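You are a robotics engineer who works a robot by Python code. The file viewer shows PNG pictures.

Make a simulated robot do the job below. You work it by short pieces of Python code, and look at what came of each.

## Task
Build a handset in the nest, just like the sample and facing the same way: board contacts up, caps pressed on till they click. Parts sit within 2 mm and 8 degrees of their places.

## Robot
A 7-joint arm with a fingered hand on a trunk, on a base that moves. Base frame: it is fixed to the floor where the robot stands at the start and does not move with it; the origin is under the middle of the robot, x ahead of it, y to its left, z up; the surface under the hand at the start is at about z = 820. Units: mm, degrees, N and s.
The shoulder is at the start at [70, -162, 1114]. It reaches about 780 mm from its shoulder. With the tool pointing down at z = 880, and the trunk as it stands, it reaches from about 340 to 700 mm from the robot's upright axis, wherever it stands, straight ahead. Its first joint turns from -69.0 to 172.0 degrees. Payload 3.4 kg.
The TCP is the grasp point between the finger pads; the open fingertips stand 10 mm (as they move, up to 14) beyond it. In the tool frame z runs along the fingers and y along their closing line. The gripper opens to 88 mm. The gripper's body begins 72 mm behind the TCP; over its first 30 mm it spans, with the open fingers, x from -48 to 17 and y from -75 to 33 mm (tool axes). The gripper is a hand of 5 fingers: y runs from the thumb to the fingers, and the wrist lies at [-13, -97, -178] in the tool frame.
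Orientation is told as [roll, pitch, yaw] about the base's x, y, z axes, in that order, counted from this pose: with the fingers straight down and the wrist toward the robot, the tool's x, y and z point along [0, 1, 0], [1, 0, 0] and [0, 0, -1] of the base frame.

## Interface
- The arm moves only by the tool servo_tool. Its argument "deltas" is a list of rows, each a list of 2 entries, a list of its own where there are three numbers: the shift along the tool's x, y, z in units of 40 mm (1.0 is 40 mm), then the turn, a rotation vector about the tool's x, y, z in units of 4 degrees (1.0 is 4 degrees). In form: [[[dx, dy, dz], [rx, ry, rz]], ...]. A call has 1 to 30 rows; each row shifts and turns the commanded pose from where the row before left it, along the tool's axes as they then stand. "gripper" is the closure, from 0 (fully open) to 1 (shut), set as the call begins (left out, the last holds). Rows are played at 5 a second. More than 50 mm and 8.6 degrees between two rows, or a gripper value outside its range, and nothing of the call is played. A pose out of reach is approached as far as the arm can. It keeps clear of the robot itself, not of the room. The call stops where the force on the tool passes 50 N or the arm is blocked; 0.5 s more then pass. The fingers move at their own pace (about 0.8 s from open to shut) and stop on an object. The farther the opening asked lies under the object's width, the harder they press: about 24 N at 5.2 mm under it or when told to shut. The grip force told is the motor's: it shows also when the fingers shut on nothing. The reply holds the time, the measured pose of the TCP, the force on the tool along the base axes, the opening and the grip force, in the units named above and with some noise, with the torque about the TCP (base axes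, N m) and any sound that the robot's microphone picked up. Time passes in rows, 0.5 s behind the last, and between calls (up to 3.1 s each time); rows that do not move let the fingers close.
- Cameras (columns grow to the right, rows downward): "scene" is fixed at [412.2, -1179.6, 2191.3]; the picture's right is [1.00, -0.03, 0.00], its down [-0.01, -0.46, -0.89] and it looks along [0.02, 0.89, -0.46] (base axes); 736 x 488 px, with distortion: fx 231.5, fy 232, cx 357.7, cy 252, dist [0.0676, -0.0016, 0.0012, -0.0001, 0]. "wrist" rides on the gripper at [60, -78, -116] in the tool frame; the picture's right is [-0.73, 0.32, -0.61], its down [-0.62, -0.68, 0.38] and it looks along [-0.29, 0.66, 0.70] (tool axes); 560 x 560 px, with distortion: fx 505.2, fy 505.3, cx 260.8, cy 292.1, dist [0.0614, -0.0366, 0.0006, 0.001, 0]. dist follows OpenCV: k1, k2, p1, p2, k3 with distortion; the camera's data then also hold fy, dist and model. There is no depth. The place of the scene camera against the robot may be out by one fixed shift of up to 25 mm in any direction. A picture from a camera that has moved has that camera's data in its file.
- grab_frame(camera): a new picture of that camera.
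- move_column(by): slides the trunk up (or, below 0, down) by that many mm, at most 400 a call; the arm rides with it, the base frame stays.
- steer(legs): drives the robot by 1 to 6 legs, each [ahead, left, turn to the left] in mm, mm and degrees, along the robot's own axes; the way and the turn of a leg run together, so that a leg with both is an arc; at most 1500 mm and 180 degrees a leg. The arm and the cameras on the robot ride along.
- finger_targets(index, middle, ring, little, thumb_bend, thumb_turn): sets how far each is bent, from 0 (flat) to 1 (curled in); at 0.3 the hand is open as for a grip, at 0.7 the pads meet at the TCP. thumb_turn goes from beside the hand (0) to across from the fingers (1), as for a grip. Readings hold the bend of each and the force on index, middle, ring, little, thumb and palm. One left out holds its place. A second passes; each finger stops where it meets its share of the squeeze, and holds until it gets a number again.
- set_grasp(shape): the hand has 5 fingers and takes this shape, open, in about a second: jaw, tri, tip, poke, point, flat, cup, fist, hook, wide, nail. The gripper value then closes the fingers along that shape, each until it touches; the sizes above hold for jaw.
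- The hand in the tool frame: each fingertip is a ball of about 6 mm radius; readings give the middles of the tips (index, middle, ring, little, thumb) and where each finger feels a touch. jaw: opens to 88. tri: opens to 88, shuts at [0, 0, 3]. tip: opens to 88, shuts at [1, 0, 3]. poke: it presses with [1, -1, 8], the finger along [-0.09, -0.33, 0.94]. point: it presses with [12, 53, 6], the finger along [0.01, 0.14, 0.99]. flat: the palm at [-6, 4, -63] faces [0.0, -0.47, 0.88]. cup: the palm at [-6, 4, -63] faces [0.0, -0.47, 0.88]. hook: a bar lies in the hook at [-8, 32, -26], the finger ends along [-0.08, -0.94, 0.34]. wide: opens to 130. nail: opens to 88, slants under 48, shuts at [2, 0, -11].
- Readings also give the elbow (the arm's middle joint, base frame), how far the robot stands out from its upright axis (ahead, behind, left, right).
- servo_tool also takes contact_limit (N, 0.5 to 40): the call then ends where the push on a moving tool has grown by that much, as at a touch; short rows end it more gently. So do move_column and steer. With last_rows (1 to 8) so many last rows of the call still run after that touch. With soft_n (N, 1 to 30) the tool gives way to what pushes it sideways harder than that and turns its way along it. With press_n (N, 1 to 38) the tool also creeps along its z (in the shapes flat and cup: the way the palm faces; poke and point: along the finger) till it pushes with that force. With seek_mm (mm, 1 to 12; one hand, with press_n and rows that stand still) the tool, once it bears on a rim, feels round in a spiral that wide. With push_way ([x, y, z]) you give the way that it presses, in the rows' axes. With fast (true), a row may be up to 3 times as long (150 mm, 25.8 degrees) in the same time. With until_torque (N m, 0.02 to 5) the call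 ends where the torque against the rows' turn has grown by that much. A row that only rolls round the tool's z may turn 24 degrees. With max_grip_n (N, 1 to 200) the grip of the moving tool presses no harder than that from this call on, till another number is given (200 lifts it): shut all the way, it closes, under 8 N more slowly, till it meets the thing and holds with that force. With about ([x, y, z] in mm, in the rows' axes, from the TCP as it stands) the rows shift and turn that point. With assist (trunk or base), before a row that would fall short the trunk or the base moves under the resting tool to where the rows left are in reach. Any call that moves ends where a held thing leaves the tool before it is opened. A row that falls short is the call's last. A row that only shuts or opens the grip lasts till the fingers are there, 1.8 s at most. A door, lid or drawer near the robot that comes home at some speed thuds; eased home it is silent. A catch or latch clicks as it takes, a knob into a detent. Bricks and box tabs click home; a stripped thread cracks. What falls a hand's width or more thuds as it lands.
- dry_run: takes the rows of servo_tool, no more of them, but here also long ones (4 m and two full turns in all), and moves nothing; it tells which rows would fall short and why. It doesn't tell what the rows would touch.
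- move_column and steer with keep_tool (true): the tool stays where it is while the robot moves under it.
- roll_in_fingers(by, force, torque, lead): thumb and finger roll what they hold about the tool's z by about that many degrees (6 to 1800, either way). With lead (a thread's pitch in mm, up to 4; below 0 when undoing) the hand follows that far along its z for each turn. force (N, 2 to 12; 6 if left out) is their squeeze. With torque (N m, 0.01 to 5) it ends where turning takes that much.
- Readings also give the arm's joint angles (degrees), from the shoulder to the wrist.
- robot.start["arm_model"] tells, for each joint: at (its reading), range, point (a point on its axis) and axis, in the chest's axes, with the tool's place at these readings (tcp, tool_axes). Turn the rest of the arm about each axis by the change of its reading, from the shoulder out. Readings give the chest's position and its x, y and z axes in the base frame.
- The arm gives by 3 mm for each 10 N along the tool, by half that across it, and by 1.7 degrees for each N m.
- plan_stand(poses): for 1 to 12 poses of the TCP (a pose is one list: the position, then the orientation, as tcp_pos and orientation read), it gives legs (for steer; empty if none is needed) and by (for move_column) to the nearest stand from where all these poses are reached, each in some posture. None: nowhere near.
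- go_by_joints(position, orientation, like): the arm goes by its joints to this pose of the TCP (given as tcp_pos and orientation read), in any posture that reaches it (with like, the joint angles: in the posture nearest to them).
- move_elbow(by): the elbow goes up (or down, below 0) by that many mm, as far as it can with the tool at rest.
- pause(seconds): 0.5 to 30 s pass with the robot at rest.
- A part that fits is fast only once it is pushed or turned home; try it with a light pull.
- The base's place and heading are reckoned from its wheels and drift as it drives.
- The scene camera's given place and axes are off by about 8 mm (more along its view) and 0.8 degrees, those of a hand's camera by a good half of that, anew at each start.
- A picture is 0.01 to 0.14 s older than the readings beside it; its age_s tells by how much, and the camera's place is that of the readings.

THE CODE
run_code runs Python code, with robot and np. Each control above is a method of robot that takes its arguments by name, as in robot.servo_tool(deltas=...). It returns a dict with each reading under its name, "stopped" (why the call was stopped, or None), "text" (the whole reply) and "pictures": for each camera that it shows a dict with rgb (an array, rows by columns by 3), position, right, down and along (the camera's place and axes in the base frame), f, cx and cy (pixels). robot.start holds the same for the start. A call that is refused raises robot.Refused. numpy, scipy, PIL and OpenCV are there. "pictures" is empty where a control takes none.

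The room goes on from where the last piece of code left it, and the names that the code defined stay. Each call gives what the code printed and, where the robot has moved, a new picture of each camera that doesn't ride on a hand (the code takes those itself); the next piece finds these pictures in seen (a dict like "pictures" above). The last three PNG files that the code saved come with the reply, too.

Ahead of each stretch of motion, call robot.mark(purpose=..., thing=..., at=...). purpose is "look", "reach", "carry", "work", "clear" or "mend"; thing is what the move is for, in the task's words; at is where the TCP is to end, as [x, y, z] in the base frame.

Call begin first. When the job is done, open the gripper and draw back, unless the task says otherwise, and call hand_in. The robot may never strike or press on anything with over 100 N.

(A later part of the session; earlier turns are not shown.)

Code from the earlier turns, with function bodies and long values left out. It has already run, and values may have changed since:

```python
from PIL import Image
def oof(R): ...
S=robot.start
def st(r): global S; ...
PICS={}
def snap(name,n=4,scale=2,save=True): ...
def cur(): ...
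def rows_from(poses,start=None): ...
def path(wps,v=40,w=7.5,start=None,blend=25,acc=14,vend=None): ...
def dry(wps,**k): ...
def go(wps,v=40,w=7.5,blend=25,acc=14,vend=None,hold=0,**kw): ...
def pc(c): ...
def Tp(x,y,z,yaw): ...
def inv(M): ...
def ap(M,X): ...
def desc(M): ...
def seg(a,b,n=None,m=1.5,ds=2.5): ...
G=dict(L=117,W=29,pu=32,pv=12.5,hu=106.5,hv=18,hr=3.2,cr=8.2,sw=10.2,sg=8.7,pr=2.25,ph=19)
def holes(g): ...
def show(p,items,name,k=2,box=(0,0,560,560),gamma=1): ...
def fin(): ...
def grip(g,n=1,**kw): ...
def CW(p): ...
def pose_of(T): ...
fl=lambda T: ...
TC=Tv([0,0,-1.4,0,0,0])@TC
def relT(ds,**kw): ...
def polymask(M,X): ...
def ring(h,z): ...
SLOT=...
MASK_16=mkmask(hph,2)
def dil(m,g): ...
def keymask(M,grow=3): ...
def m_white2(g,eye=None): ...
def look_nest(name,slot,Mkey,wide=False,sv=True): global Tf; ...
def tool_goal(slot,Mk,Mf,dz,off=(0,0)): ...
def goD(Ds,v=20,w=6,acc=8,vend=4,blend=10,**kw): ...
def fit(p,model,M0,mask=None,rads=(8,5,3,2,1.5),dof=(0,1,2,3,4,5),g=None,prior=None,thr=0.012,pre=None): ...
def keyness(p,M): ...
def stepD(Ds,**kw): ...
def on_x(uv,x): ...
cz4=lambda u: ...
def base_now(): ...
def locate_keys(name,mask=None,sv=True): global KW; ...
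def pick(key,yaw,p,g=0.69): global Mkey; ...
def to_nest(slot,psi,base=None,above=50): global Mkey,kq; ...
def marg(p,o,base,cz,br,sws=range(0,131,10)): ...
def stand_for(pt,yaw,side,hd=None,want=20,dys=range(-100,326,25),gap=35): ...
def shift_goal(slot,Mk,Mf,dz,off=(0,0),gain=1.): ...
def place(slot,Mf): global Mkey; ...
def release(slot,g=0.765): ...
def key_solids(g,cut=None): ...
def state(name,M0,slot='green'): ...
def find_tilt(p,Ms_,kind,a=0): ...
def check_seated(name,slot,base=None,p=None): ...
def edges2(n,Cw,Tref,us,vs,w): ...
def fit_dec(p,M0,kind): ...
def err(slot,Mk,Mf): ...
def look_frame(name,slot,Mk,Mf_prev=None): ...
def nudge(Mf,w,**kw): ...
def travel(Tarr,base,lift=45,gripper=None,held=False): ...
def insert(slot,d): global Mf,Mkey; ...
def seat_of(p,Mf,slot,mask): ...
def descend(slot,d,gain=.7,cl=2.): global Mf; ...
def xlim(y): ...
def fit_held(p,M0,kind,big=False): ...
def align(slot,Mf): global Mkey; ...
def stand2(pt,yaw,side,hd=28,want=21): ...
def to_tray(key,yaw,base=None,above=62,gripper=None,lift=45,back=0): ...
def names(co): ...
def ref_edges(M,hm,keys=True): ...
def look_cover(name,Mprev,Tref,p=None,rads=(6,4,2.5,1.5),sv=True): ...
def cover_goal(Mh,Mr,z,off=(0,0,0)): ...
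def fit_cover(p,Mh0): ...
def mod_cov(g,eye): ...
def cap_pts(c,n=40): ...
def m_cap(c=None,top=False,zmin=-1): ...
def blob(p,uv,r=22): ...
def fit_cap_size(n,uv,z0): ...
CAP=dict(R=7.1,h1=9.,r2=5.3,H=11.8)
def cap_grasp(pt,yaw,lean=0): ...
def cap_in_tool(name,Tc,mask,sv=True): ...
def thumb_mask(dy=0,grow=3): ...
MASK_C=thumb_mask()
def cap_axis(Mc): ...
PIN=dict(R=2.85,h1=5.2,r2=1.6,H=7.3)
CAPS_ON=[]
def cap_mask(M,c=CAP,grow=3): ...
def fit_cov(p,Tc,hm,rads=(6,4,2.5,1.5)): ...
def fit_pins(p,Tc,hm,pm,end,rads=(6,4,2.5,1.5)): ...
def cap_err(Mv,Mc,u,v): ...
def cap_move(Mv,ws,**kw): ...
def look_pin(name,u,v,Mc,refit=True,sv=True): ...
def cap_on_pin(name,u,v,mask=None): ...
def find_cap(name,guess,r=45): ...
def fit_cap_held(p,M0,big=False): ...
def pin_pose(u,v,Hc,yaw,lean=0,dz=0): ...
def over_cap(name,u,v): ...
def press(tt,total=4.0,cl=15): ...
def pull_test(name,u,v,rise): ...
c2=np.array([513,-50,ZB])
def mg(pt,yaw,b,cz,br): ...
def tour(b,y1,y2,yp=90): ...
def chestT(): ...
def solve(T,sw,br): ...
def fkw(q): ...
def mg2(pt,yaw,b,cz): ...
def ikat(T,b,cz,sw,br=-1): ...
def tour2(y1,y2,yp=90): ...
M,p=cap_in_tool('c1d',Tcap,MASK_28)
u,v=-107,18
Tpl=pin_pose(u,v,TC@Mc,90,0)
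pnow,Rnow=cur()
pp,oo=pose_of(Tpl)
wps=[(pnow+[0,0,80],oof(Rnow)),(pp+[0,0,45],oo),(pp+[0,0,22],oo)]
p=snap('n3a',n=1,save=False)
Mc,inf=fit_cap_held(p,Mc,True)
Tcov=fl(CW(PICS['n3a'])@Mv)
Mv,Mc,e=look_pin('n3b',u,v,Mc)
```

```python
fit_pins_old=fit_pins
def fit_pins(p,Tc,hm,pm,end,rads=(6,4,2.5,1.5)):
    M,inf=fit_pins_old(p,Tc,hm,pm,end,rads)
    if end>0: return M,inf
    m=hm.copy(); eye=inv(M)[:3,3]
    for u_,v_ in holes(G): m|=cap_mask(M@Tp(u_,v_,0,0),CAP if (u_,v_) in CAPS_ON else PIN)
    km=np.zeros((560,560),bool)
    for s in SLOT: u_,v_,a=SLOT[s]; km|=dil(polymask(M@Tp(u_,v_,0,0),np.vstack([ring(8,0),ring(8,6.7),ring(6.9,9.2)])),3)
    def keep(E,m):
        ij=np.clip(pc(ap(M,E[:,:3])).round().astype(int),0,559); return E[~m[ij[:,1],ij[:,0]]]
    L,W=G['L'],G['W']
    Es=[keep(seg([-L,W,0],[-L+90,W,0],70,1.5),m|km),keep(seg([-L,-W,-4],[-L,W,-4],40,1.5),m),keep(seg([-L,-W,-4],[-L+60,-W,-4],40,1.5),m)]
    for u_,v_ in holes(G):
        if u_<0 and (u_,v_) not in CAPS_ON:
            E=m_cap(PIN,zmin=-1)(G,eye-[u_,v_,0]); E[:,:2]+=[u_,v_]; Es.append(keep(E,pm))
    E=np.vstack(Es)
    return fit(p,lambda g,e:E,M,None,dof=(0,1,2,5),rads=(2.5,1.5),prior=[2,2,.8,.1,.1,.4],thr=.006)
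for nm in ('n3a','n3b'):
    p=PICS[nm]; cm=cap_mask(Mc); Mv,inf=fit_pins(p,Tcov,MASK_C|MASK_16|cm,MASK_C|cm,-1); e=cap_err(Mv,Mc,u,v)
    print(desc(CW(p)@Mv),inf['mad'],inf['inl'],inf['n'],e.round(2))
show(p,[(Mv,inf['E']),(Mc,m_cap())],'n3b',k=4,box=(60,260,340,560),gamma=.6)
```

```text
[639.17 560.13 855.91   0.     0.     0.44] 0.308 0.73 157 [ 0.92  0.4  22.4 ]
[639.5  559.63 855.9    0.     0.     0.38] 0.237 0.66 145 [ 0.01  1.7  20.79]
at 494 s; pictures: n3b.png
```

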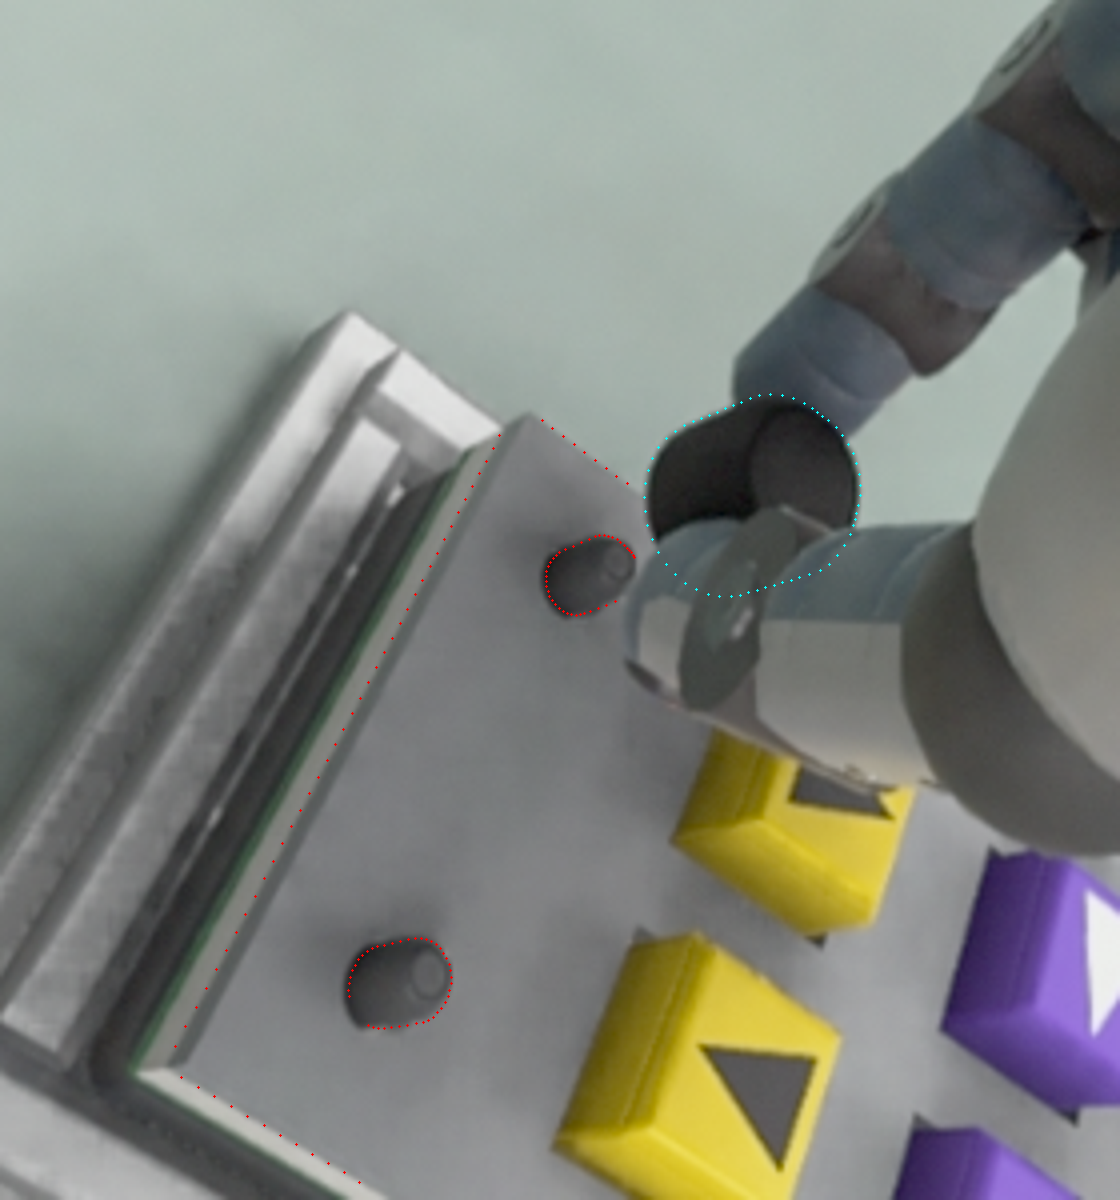

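```python
Tcov=Tp(639.3,559.9,855.9,0.4)
dx,dy=-.2,-1.15
cap_move(Mv,[[dx,dy,-4.5],[dx,dy,-8.3],[dx,dy,-10.5]])
Mv,Mc,e=look_pin('n3c',u,v,Mc)
```

```text
{'time': 494.8, 'stopped': None, 'tcp_pos': [529.5, 578.1, 877.4], 'orientation': [0.1, 0.2, 89.8], 'force': [-0.1, 0.6, -0.6], 'opening': 7.0, 'gripper_force': 4.5, 'robot x, y, heading': [83.5, 446.6, 15.6], 'joint angles': [33.9, 21.9, -48.0, 88.4, 58.7, -65.6, -34.3]}
n3c base [ 0.14 -0.81 10.44] tilt(x,y) [-0.4 -3.5] (0.177, 0.97) | cover [638.77 560.69 855.6   -0.     0.     0.47] 0.166 0.72 109 | cap off pin [-1.3  -0.57 11.28]
at 495 s; pictures: scene, n3c.png
```

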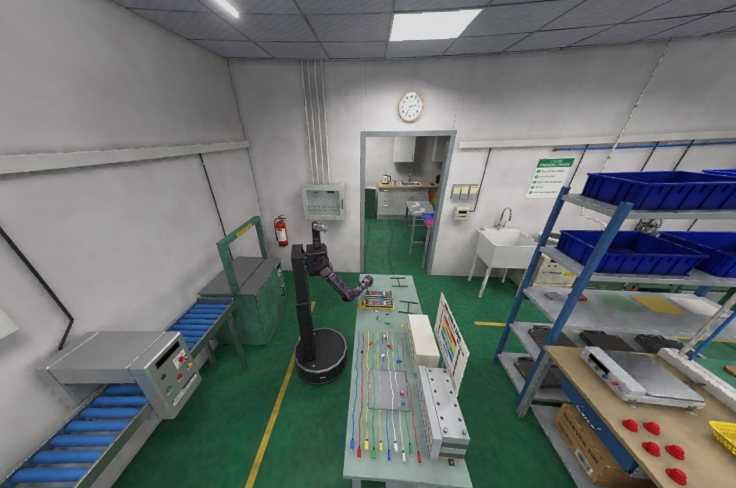

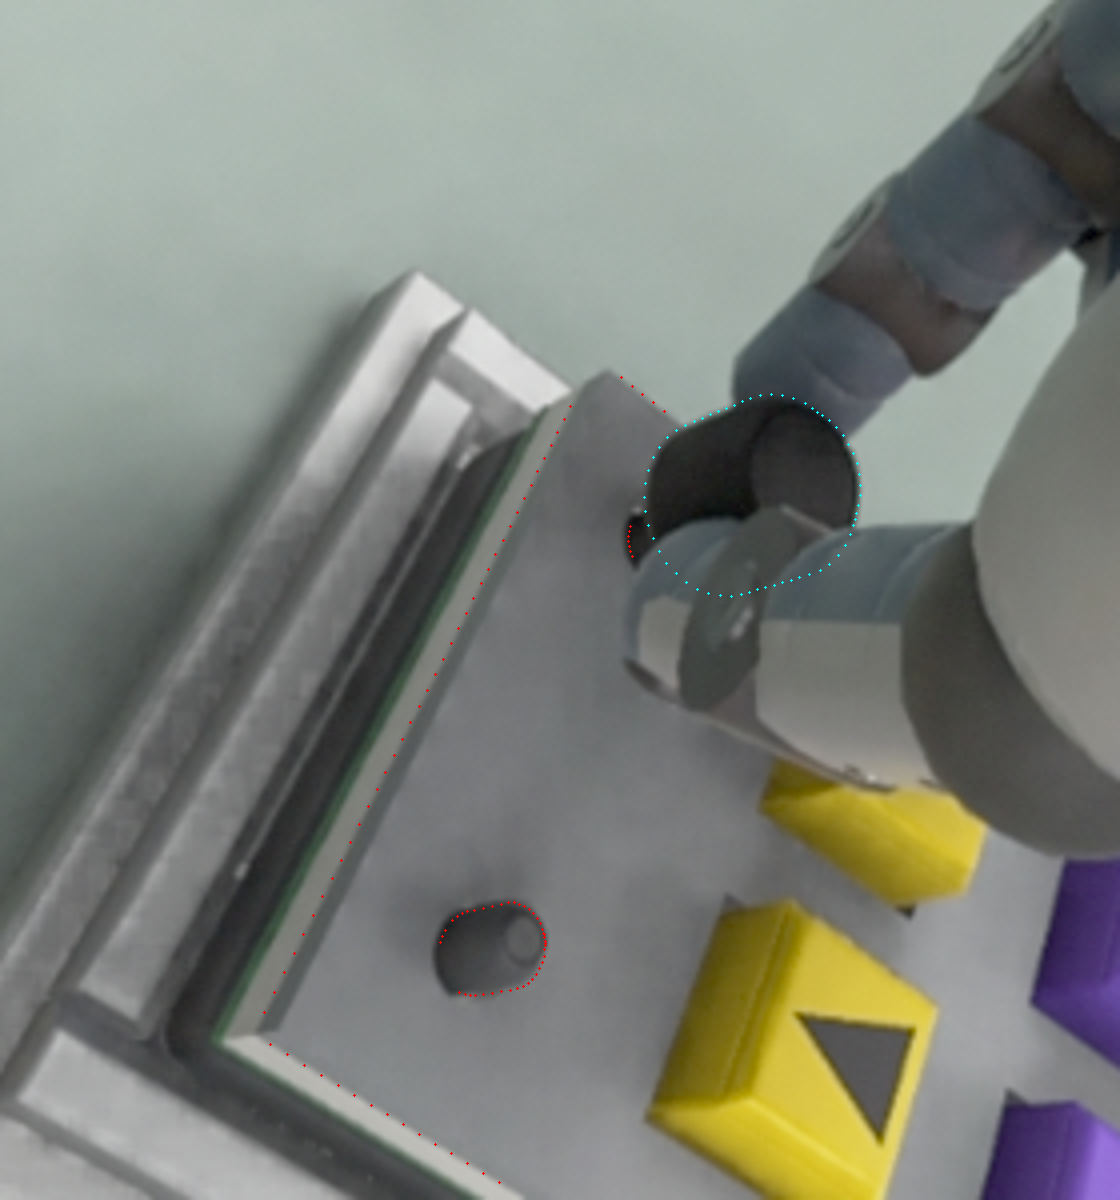

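```python
dx,dy=1.0,.55
cap_move(Mv,[[dx,dy,-1.5],[dx,dy,-3],[dx,dy,-4.5],[dx,dy,-6],[dx,dy,-7.5],[dx,dy,-8.7]],contact_limit=2.5); fin()
Mv,Mc2,e=look_pin('n3d',u,v,Mc)
```

```text
{'time': 496.6, 'stopped': None, 'tcp_pos': [532.1, 578.5, 867.5], 'orientation': [0.1, 0.1, 89.8], 'force': [-1.1, 0.3, 0.3], 'opening': 7.2, 'gripper_force': 4.6, 'robot x, y, heading': [83.5, 446.6, 15.6], 'joint angles': [33.4, 21.5, -48.2, 86.4, 58.7, -64.3, -35.8]}
tips [[1.3, 6.9, 3.4], [-6.8, -2.1, -48.4], [-20.5, -4.1, -54.1], [-30.5, -4.9, -58.0], [0.7, -8.7, 1.6]] ff [3.5, 0.0, 0.0, 0.0, 2.9, 0.0] tq [0.0, 0.02, -0.03]
n3d base [-0.95  0.67 10.25] tilt(x,y) [-0.6 -2.6] (0.267, 0.79) | cover [639.22 560.01 854.93  -0.     0.     0.42] 0.14 0.79 107 | cap off pin [0.85 1.44 1.78]
at 497 s; pictures: scene, n3d.png
```

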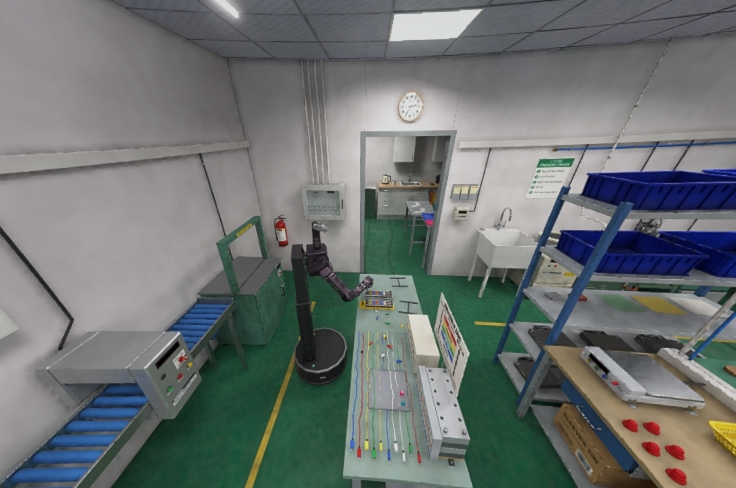

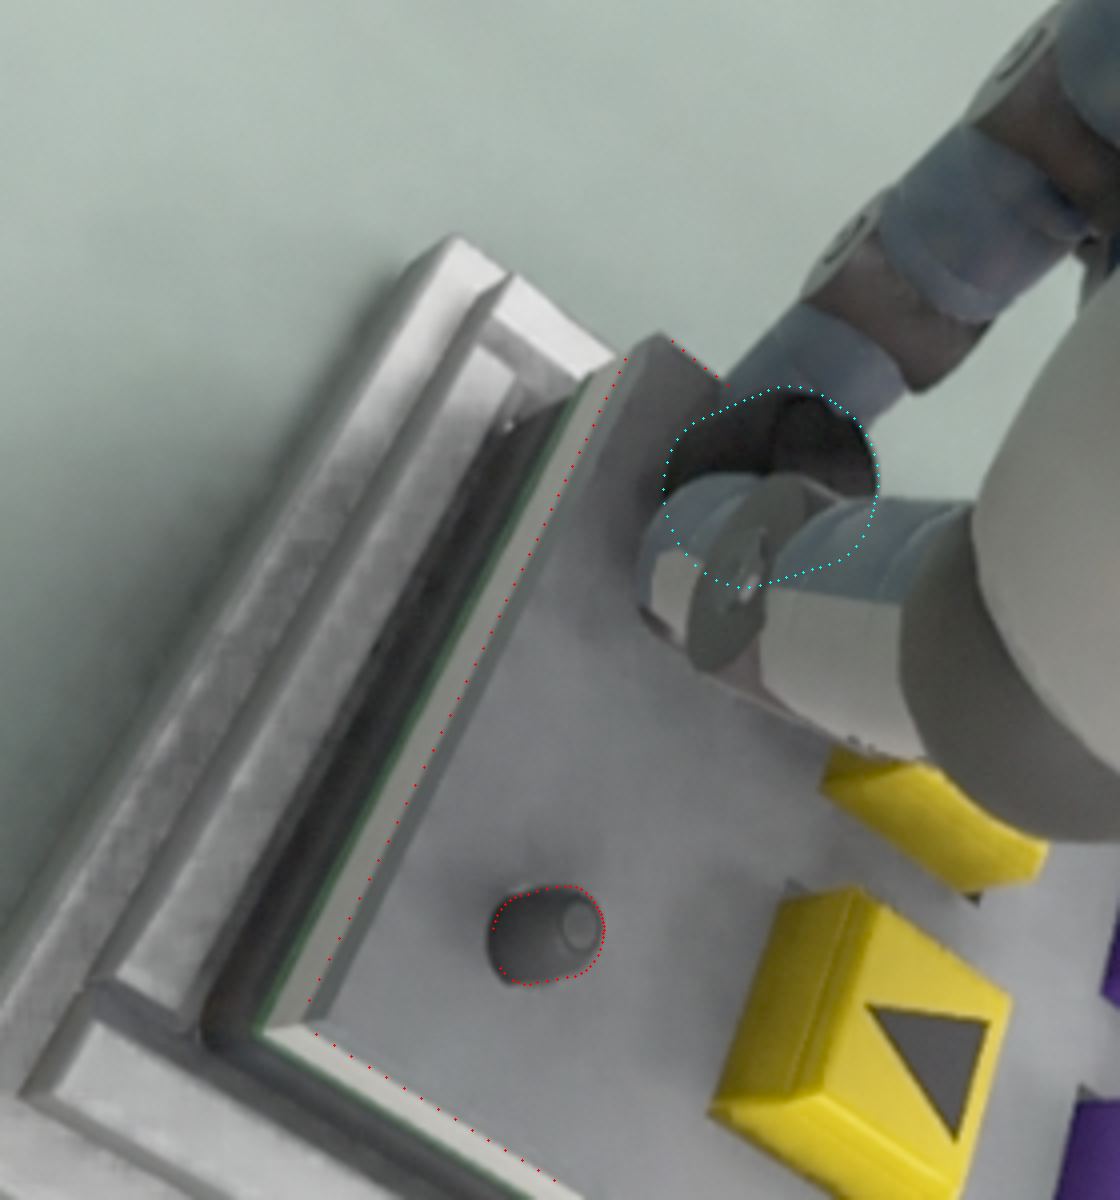

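```python
grip(.77)
Mv,M=cap_on_pin('n3e',u,v)
show(PICS['n3e'],[(Mv@Tp(u,v,2,0),m_cap())],'n3e2',k=6,box=(160,310,330,470),gamma=.55)
```

```text
{'time': 497.7, 'stopped': None, 'tcp_pos': [532.2, 578.2, 867.5], 'orientation': [0.1, 0.2, 89.8], 'force': [1.3, 0.7, 0.0], 'opening': 21.4, 'gripper_force': 0.0, 'robot x, y, heading': [83.5, 446.6, 15.6], 'joint angles': [33.5, 21.5, -48.2, 86.5, 58.7, -64.3, -35.8]}
tips [[-0.1, 15.5, 3.3], [-8.0, -4.4, -42.6], [-21.0, -5.2, -48.2], [-30.6, -7.0, -52.9], [0.1, -15.8, 2.0]] ff [0.0, 0.0, 0.1, 0.0, 0.1, 0.0] tq [-0.05, -0.01, 0.04]
n3e cover [639.2  560.06 855.08   0.     0.     0.43] 0.121 0.84 cap [-107.2    18.4     1.58] 0.191 0.96 50 in tool [ 0.23 -0.02 10.35]
at 498 s; pictures: scene, n3e.png, n3e2.png
```

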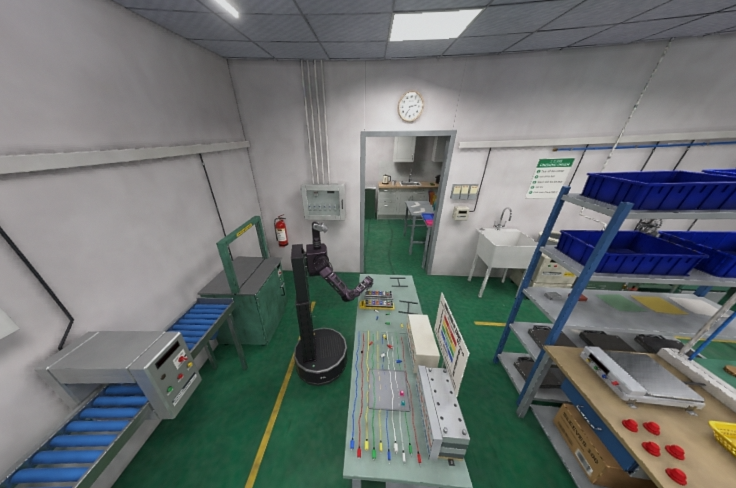

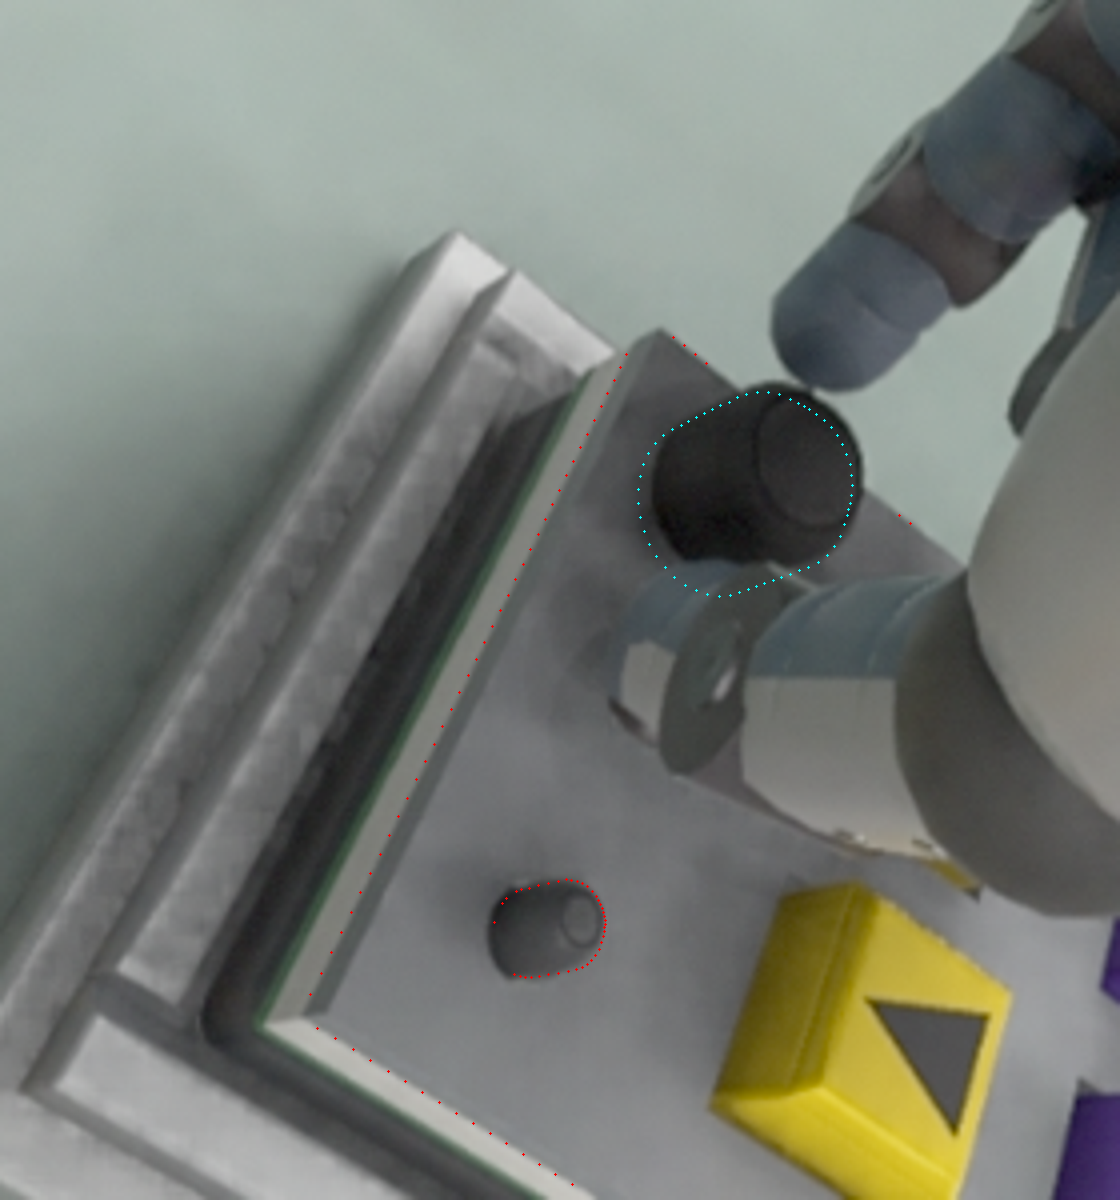

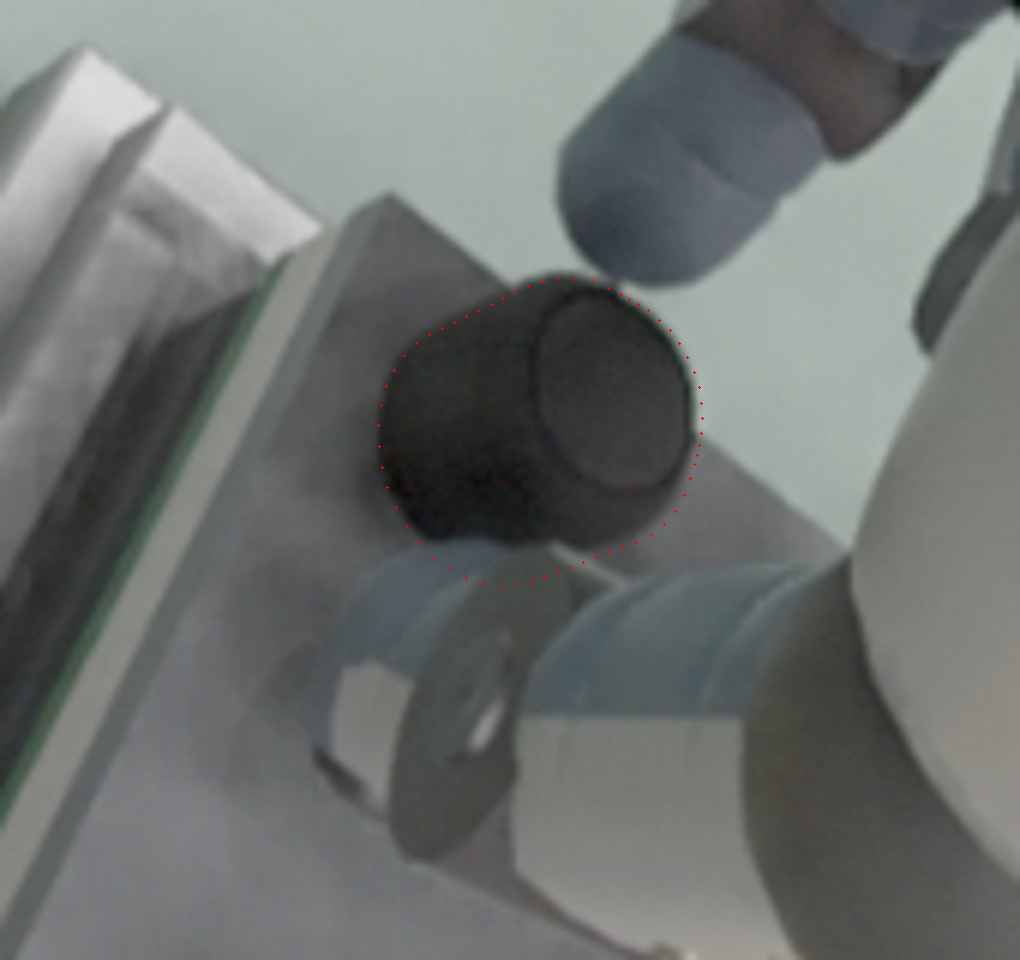

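```python
robot.mark(purpose='work',thing='cap',at=[532.2,578.2,874.0])
relT([[0,0,-7],[0,0,-7.5]])
grip(1.0,max_grip_n=200)
tt=over_cap('n3f',u,v)
```

```text
{'time': 498.6, 'stopped': None, 'tcp_pos': [532.0, 579.6, 882.2], 'orientation': [0.0, 0.2, 89.8], 'force': [-0.3, 0.0, 0.1], 'opening': 20.1, 'gripper_force': 0.0, 'robot x, y, heading': [83.5, 446.6, 15.6], 'joint angles': [34.3, 22.0, -47.9, 88.9, 58.7, -66.2, -33.7]}
{'time': 500.0, 'stopped': None, 'tcp_pos': [531.8, 579.4, 882.0], 'orientation': [0.1, 0.2, 89.8], 'force': [0.3, 0.8, -0.5], 'opening': 0.0, 'gripper_force': 24.3, 'robot x, y, heading': [83.5, 446.6, 15.6], 'joint angles': [34.3, 22.0, -47.9, 88.9, 58.7, -66.2, -33.7]}
tips [[2.6, 1.8, 3.1], [-8.5, -3.6, -41.4], [-21.1, -4.8, -48.0], [-30.4, -7.2, -52.8], [-3.1, -0.6, 1.2]] ff [0.0, 0.0, 0.1, 0.0, 0.0, 0.0] tq [0.01, 0.0, 0.02]
cover [639.11 560.57 855.02  -0.     0.     0.4 ] 0.132 cap [-107.55   17.94    2.44] top in tool [ 0.33 -1.07 12.49] 0.101 1.0
at 500 s; pictures: scene, n3f.png
```

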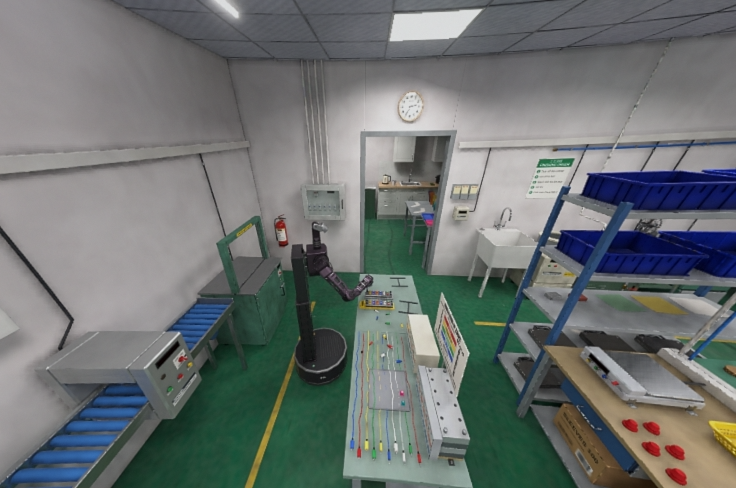

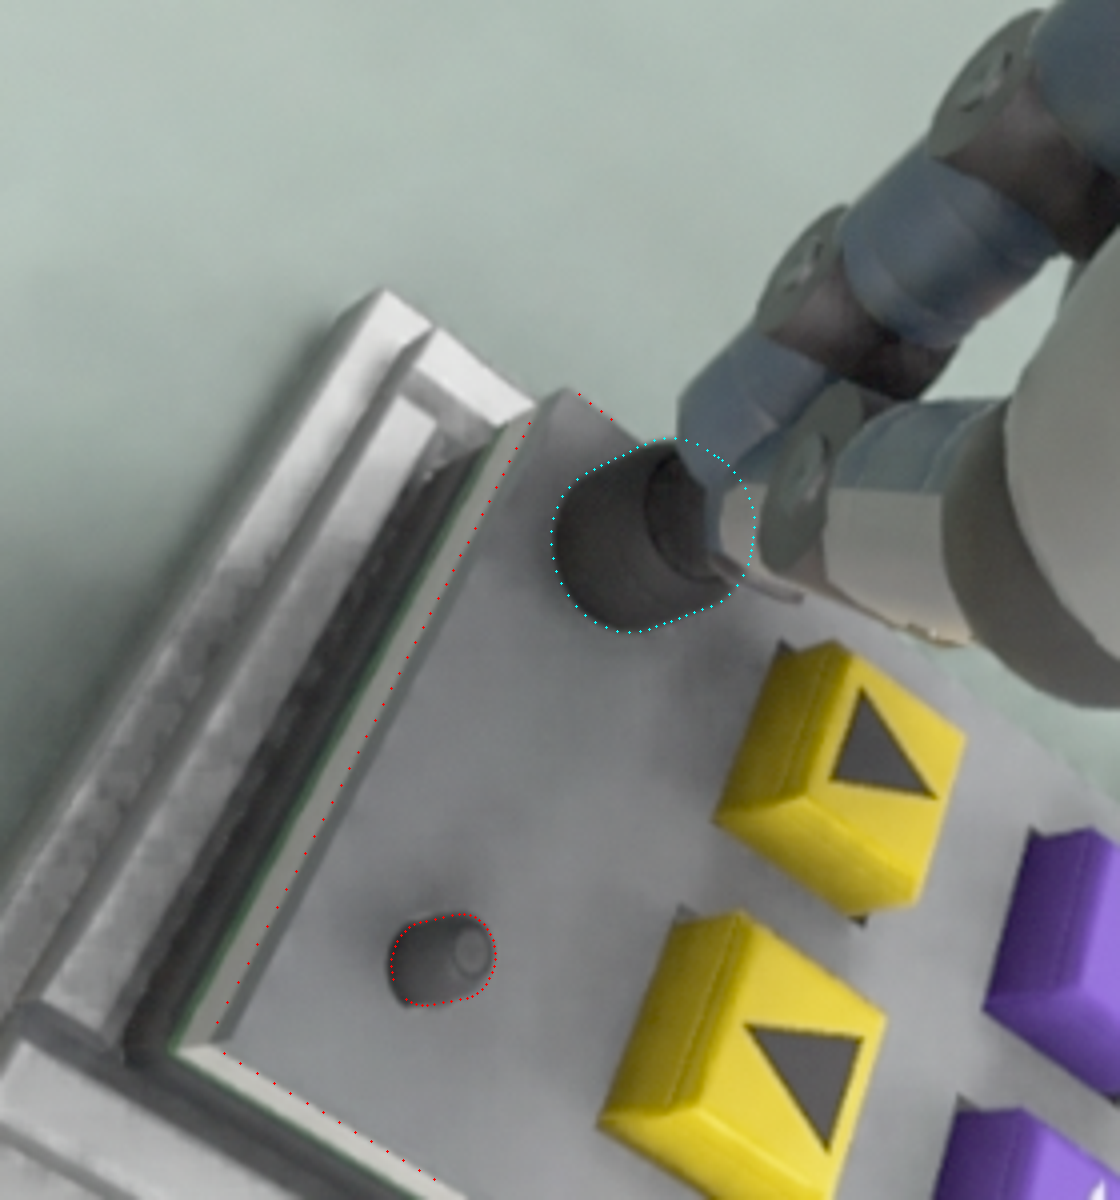

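```python
h=press(tt); print(h); print(S['text'])
```

```text
{'time': 502.3, 'stopped': None, 'tcp_pos': [532.2, 577.0, 864.9], 'orientation': [0.0, 0.1, 89.9], 'force': [-0.3, 0.6, 0.5], 'opening': 0.0, 'gripper_force': 24.2, 'robot x, y, heading': [83.5, 446.6, 15.6], 'joint angles': [33.3, 21.6, -48.2, 86.1, 58.9, -64.0, -36.2]}
tips [[5.4, -19.5, -7.7], [-8.1, 3.4, -44.0], [-21.1, -4.3, -54.9], [-29.4, -5.3, -58.8], [-1.8, 14.6, -5.3]] ff [0.0, 0.0, 0.1, 0.0, 0.0, 0.0] tq [0.02, -0.02, 0.0]
None
None
time: 502.3
tcp_pos: [532.2, 577.0, 864.9]
orientation: [0.0, 0.1, 89.9]
force: [-0.3, 0.6, 0.5]
ft_torque: [0.02, -0.02, 0.0]
opening: 0.0
gripper_force: 24.2
shape: tip
bend: [0.8, 0.96, 1.0, 1.0, 0.88, 1.0]
finger forces: [0.0, 0.0, 0.1, 0.0, 0.0, 0.0]
fingertips: [[5.4, -19.5, -7.7], [-8.1, 3.4, -44.0], [-21.1, -4.3, -54.9], [-29.4, -5.3, -58.8], [-1.8, 14.6, -5.3]]
joint angles: [33.3, 21.6, -48.2, 86.1, 58.9, -64.0, -36.2]
elbow: [387.8, 269.9, 1042.9]
joints allow a turn about the tool's z of: [80.0, -70.0]
trunk travel left (down, up): [-767.0, 173.0]
robot x, y, heading: [83.5, 446.6, 15.6]
stands out: [525.0, 261.0, 261.0, 332.0]
chest position: [82.4, 447.9, 1280.3]
chest axes: [[0.9628, 0.2703, -0.0007], [-0.2703, 0.9628, 0.0012], [0.001, -0.0009, 1.0]]
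at 502 s; pictures: scene
```

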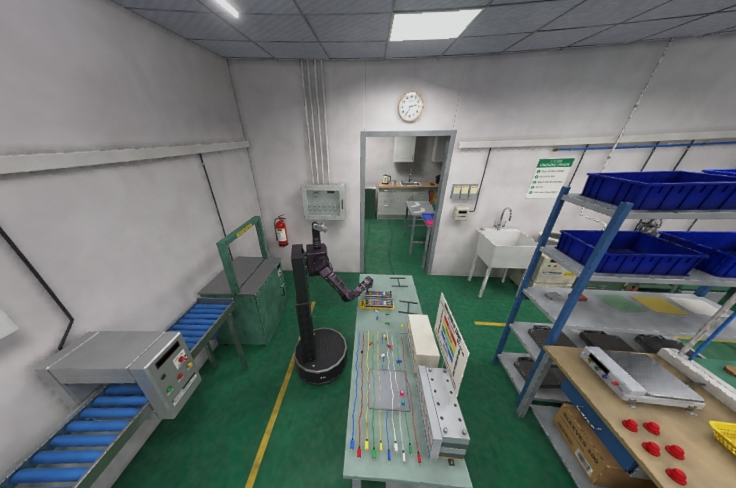

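```python
p=snap('n3g',n=1,save=False)
show(p,[],'n3g',k=3,box=(100,200,460,560),gamma=.6)
C=CW(p); show(p,[(inv(C)@Tp(639.2,560.2,855.2,.42)@Tp(u,v,2,0),m_cap())],'n3g2',k=6,box=(160,290,340,470),gamma=.55)
```

```text
at 502 s; pictures: n3g.png, n3g2.png
```

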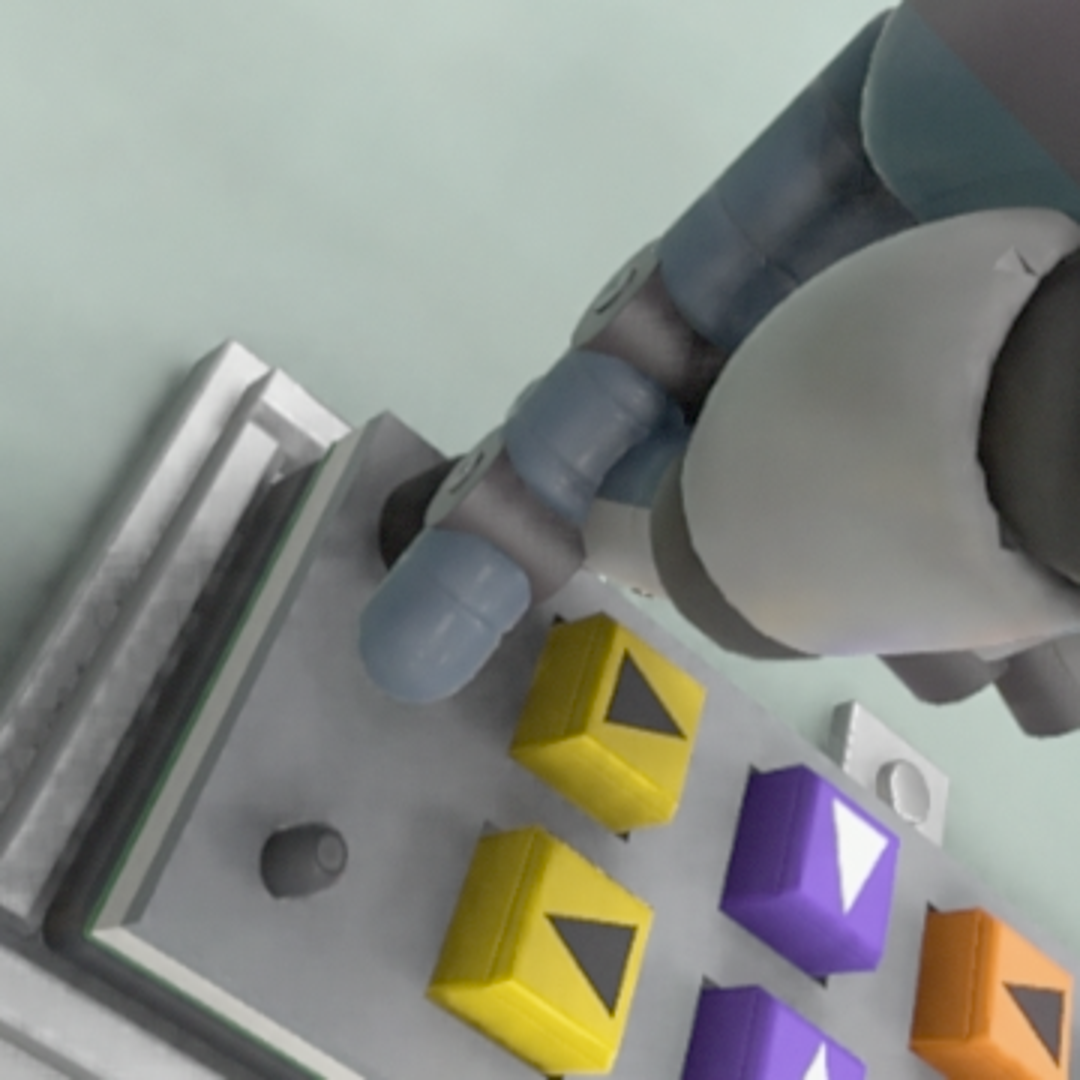

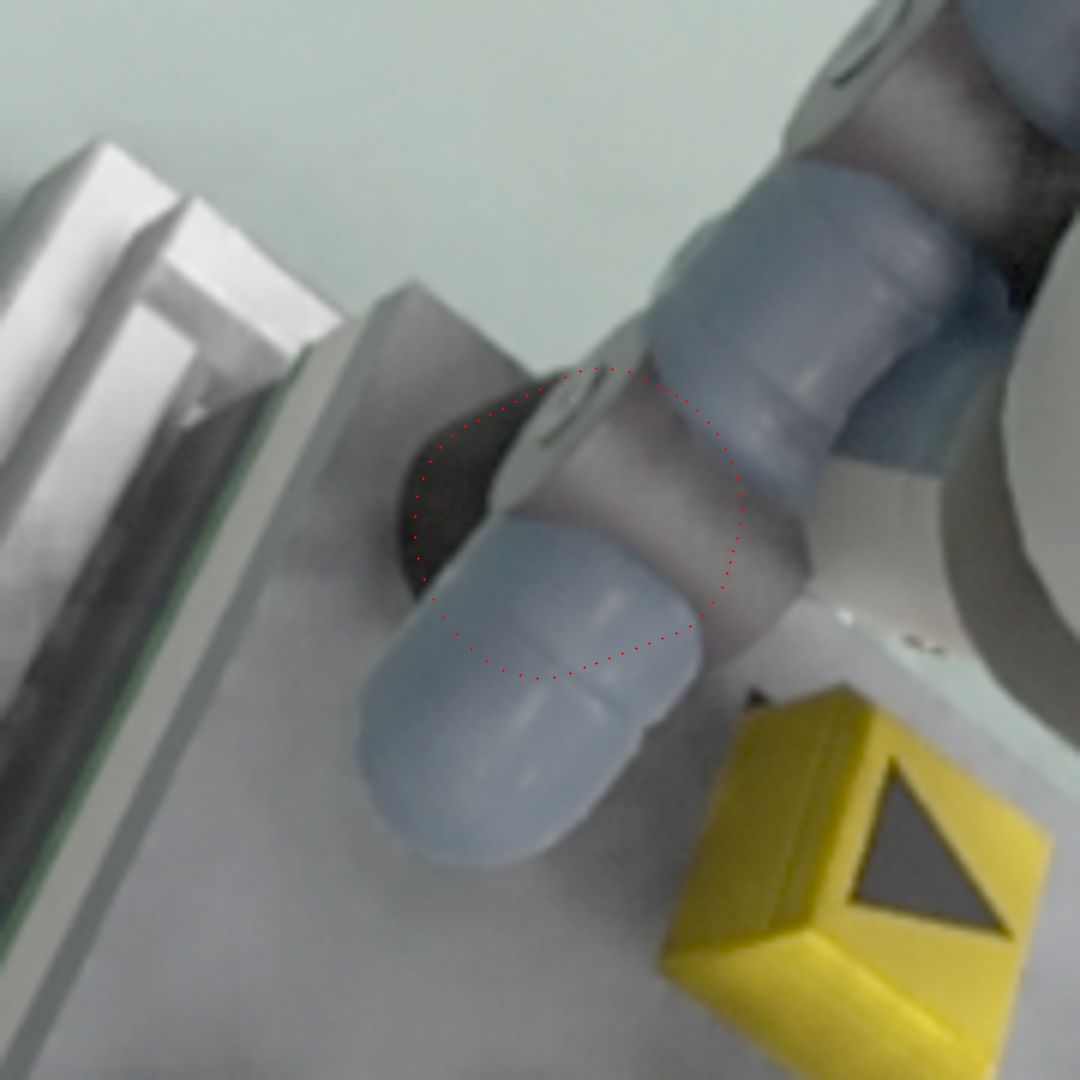

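```python
Tcov=Tp(639.2,560.2,855.4,.42)
Tg=cap_grasp(c2,0); pg,og=pose_of(Tg)
pnow,Rnow=cur()
wps=[(pnow+[0,0,48],oof(Rnow)),(pg+[0,0,75],og),(pg+[0,0,58],og)]
print(dry(wps,v=45,acc=14,blend=22,vend=6))
rows=rows_from(path(wps,v=45,w=7.5,blend=22,acc=14,vend=6))
print(len(rows),[np.round(np.array(r[0])*40,1).tolist() for r in rows[:5]])
```

```text
(20, 'every row is in reach\nfingertips at the last pose, as now bent (base frame): [[494.0, -44.0, 896.0], [516.0, -58.0, 932.0], [509.0, -71.0, 943.0], [508.0, -80.0, 947.0], [527.0, -53.0, 893.0]]')
20 [[0.0, -0.0, -13.6], [0.1, -3.5, -26.5], [0.8, -38.3, -7.3], [-3.3, -43.6, 0.6], [-8.0, -42.9, 0.6]]
at 502 s; pictures: scene
```

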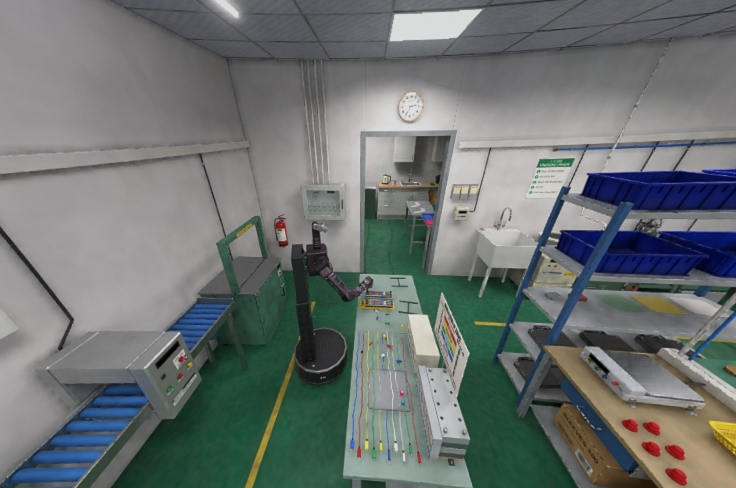

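```python
robot.mark(purpose='reach',thing='cap',at=pg.round(1).tolist())
r=st(robot.servo_tool(deltas=rows[:2]))
p=snap('n3h',n=1,save=False); C=CW(p)
show(p,[(inv(C)@Tcov@Tp(u,v,2,0),m_cap())],'n3h',k=4,box=(60,260,340,560),gamma=.6)
r=st(robot.servo_tool(deltas=rows[2:],gripper=.73,max_grip_n=5)); fin()
p=snap('w',n=1)
```

```text
{'time': 503.2, 'stopped': None, 'tcp_pos': [532.9, 572.6, 906.1], 'orientation': [0.0, 0.1, 89.4], 'force': [0.3, 0.8, 0.9], 'opening': 0.0, 'gripper_force': 24.1, 'robot x, y, heading': [83.5, 446.6, 15.6], 'joint angles': [35.5, 23.6, -46.9, 93.1, 59.3, -69.1, -30.6]}
{'time': 507.2, 'stopped': None, 'tcp_pos': [512.9, -50.3, 888.3], 'orientation': [0.0, -0.3, 0.3], 'force': [0.2, -0.2, -0.3], 'opening': 21.6, 'gripper_force': 0.1, 'robot x, y, heading': [83.5, 446.6, 15.6], 'joint angles': [-42.4, 57.5, 34.4, 76.8, 84.2, -37.7, -24.2]}
tips [[-0.4, 17.1, 2.9], [-7.8, -3.0, -40.3], [-20.4, -6.2, -47.1], [-29.5, -7.7, -51.9], [-0.3, -17.3, 3.3]] ff [0.0, 0.1, 0.0, 0.0, 0.1, 0.1] tq [0.01, 0.02, -0.04]
at 507 s; pictures: scene, n3h.png, w.png
```

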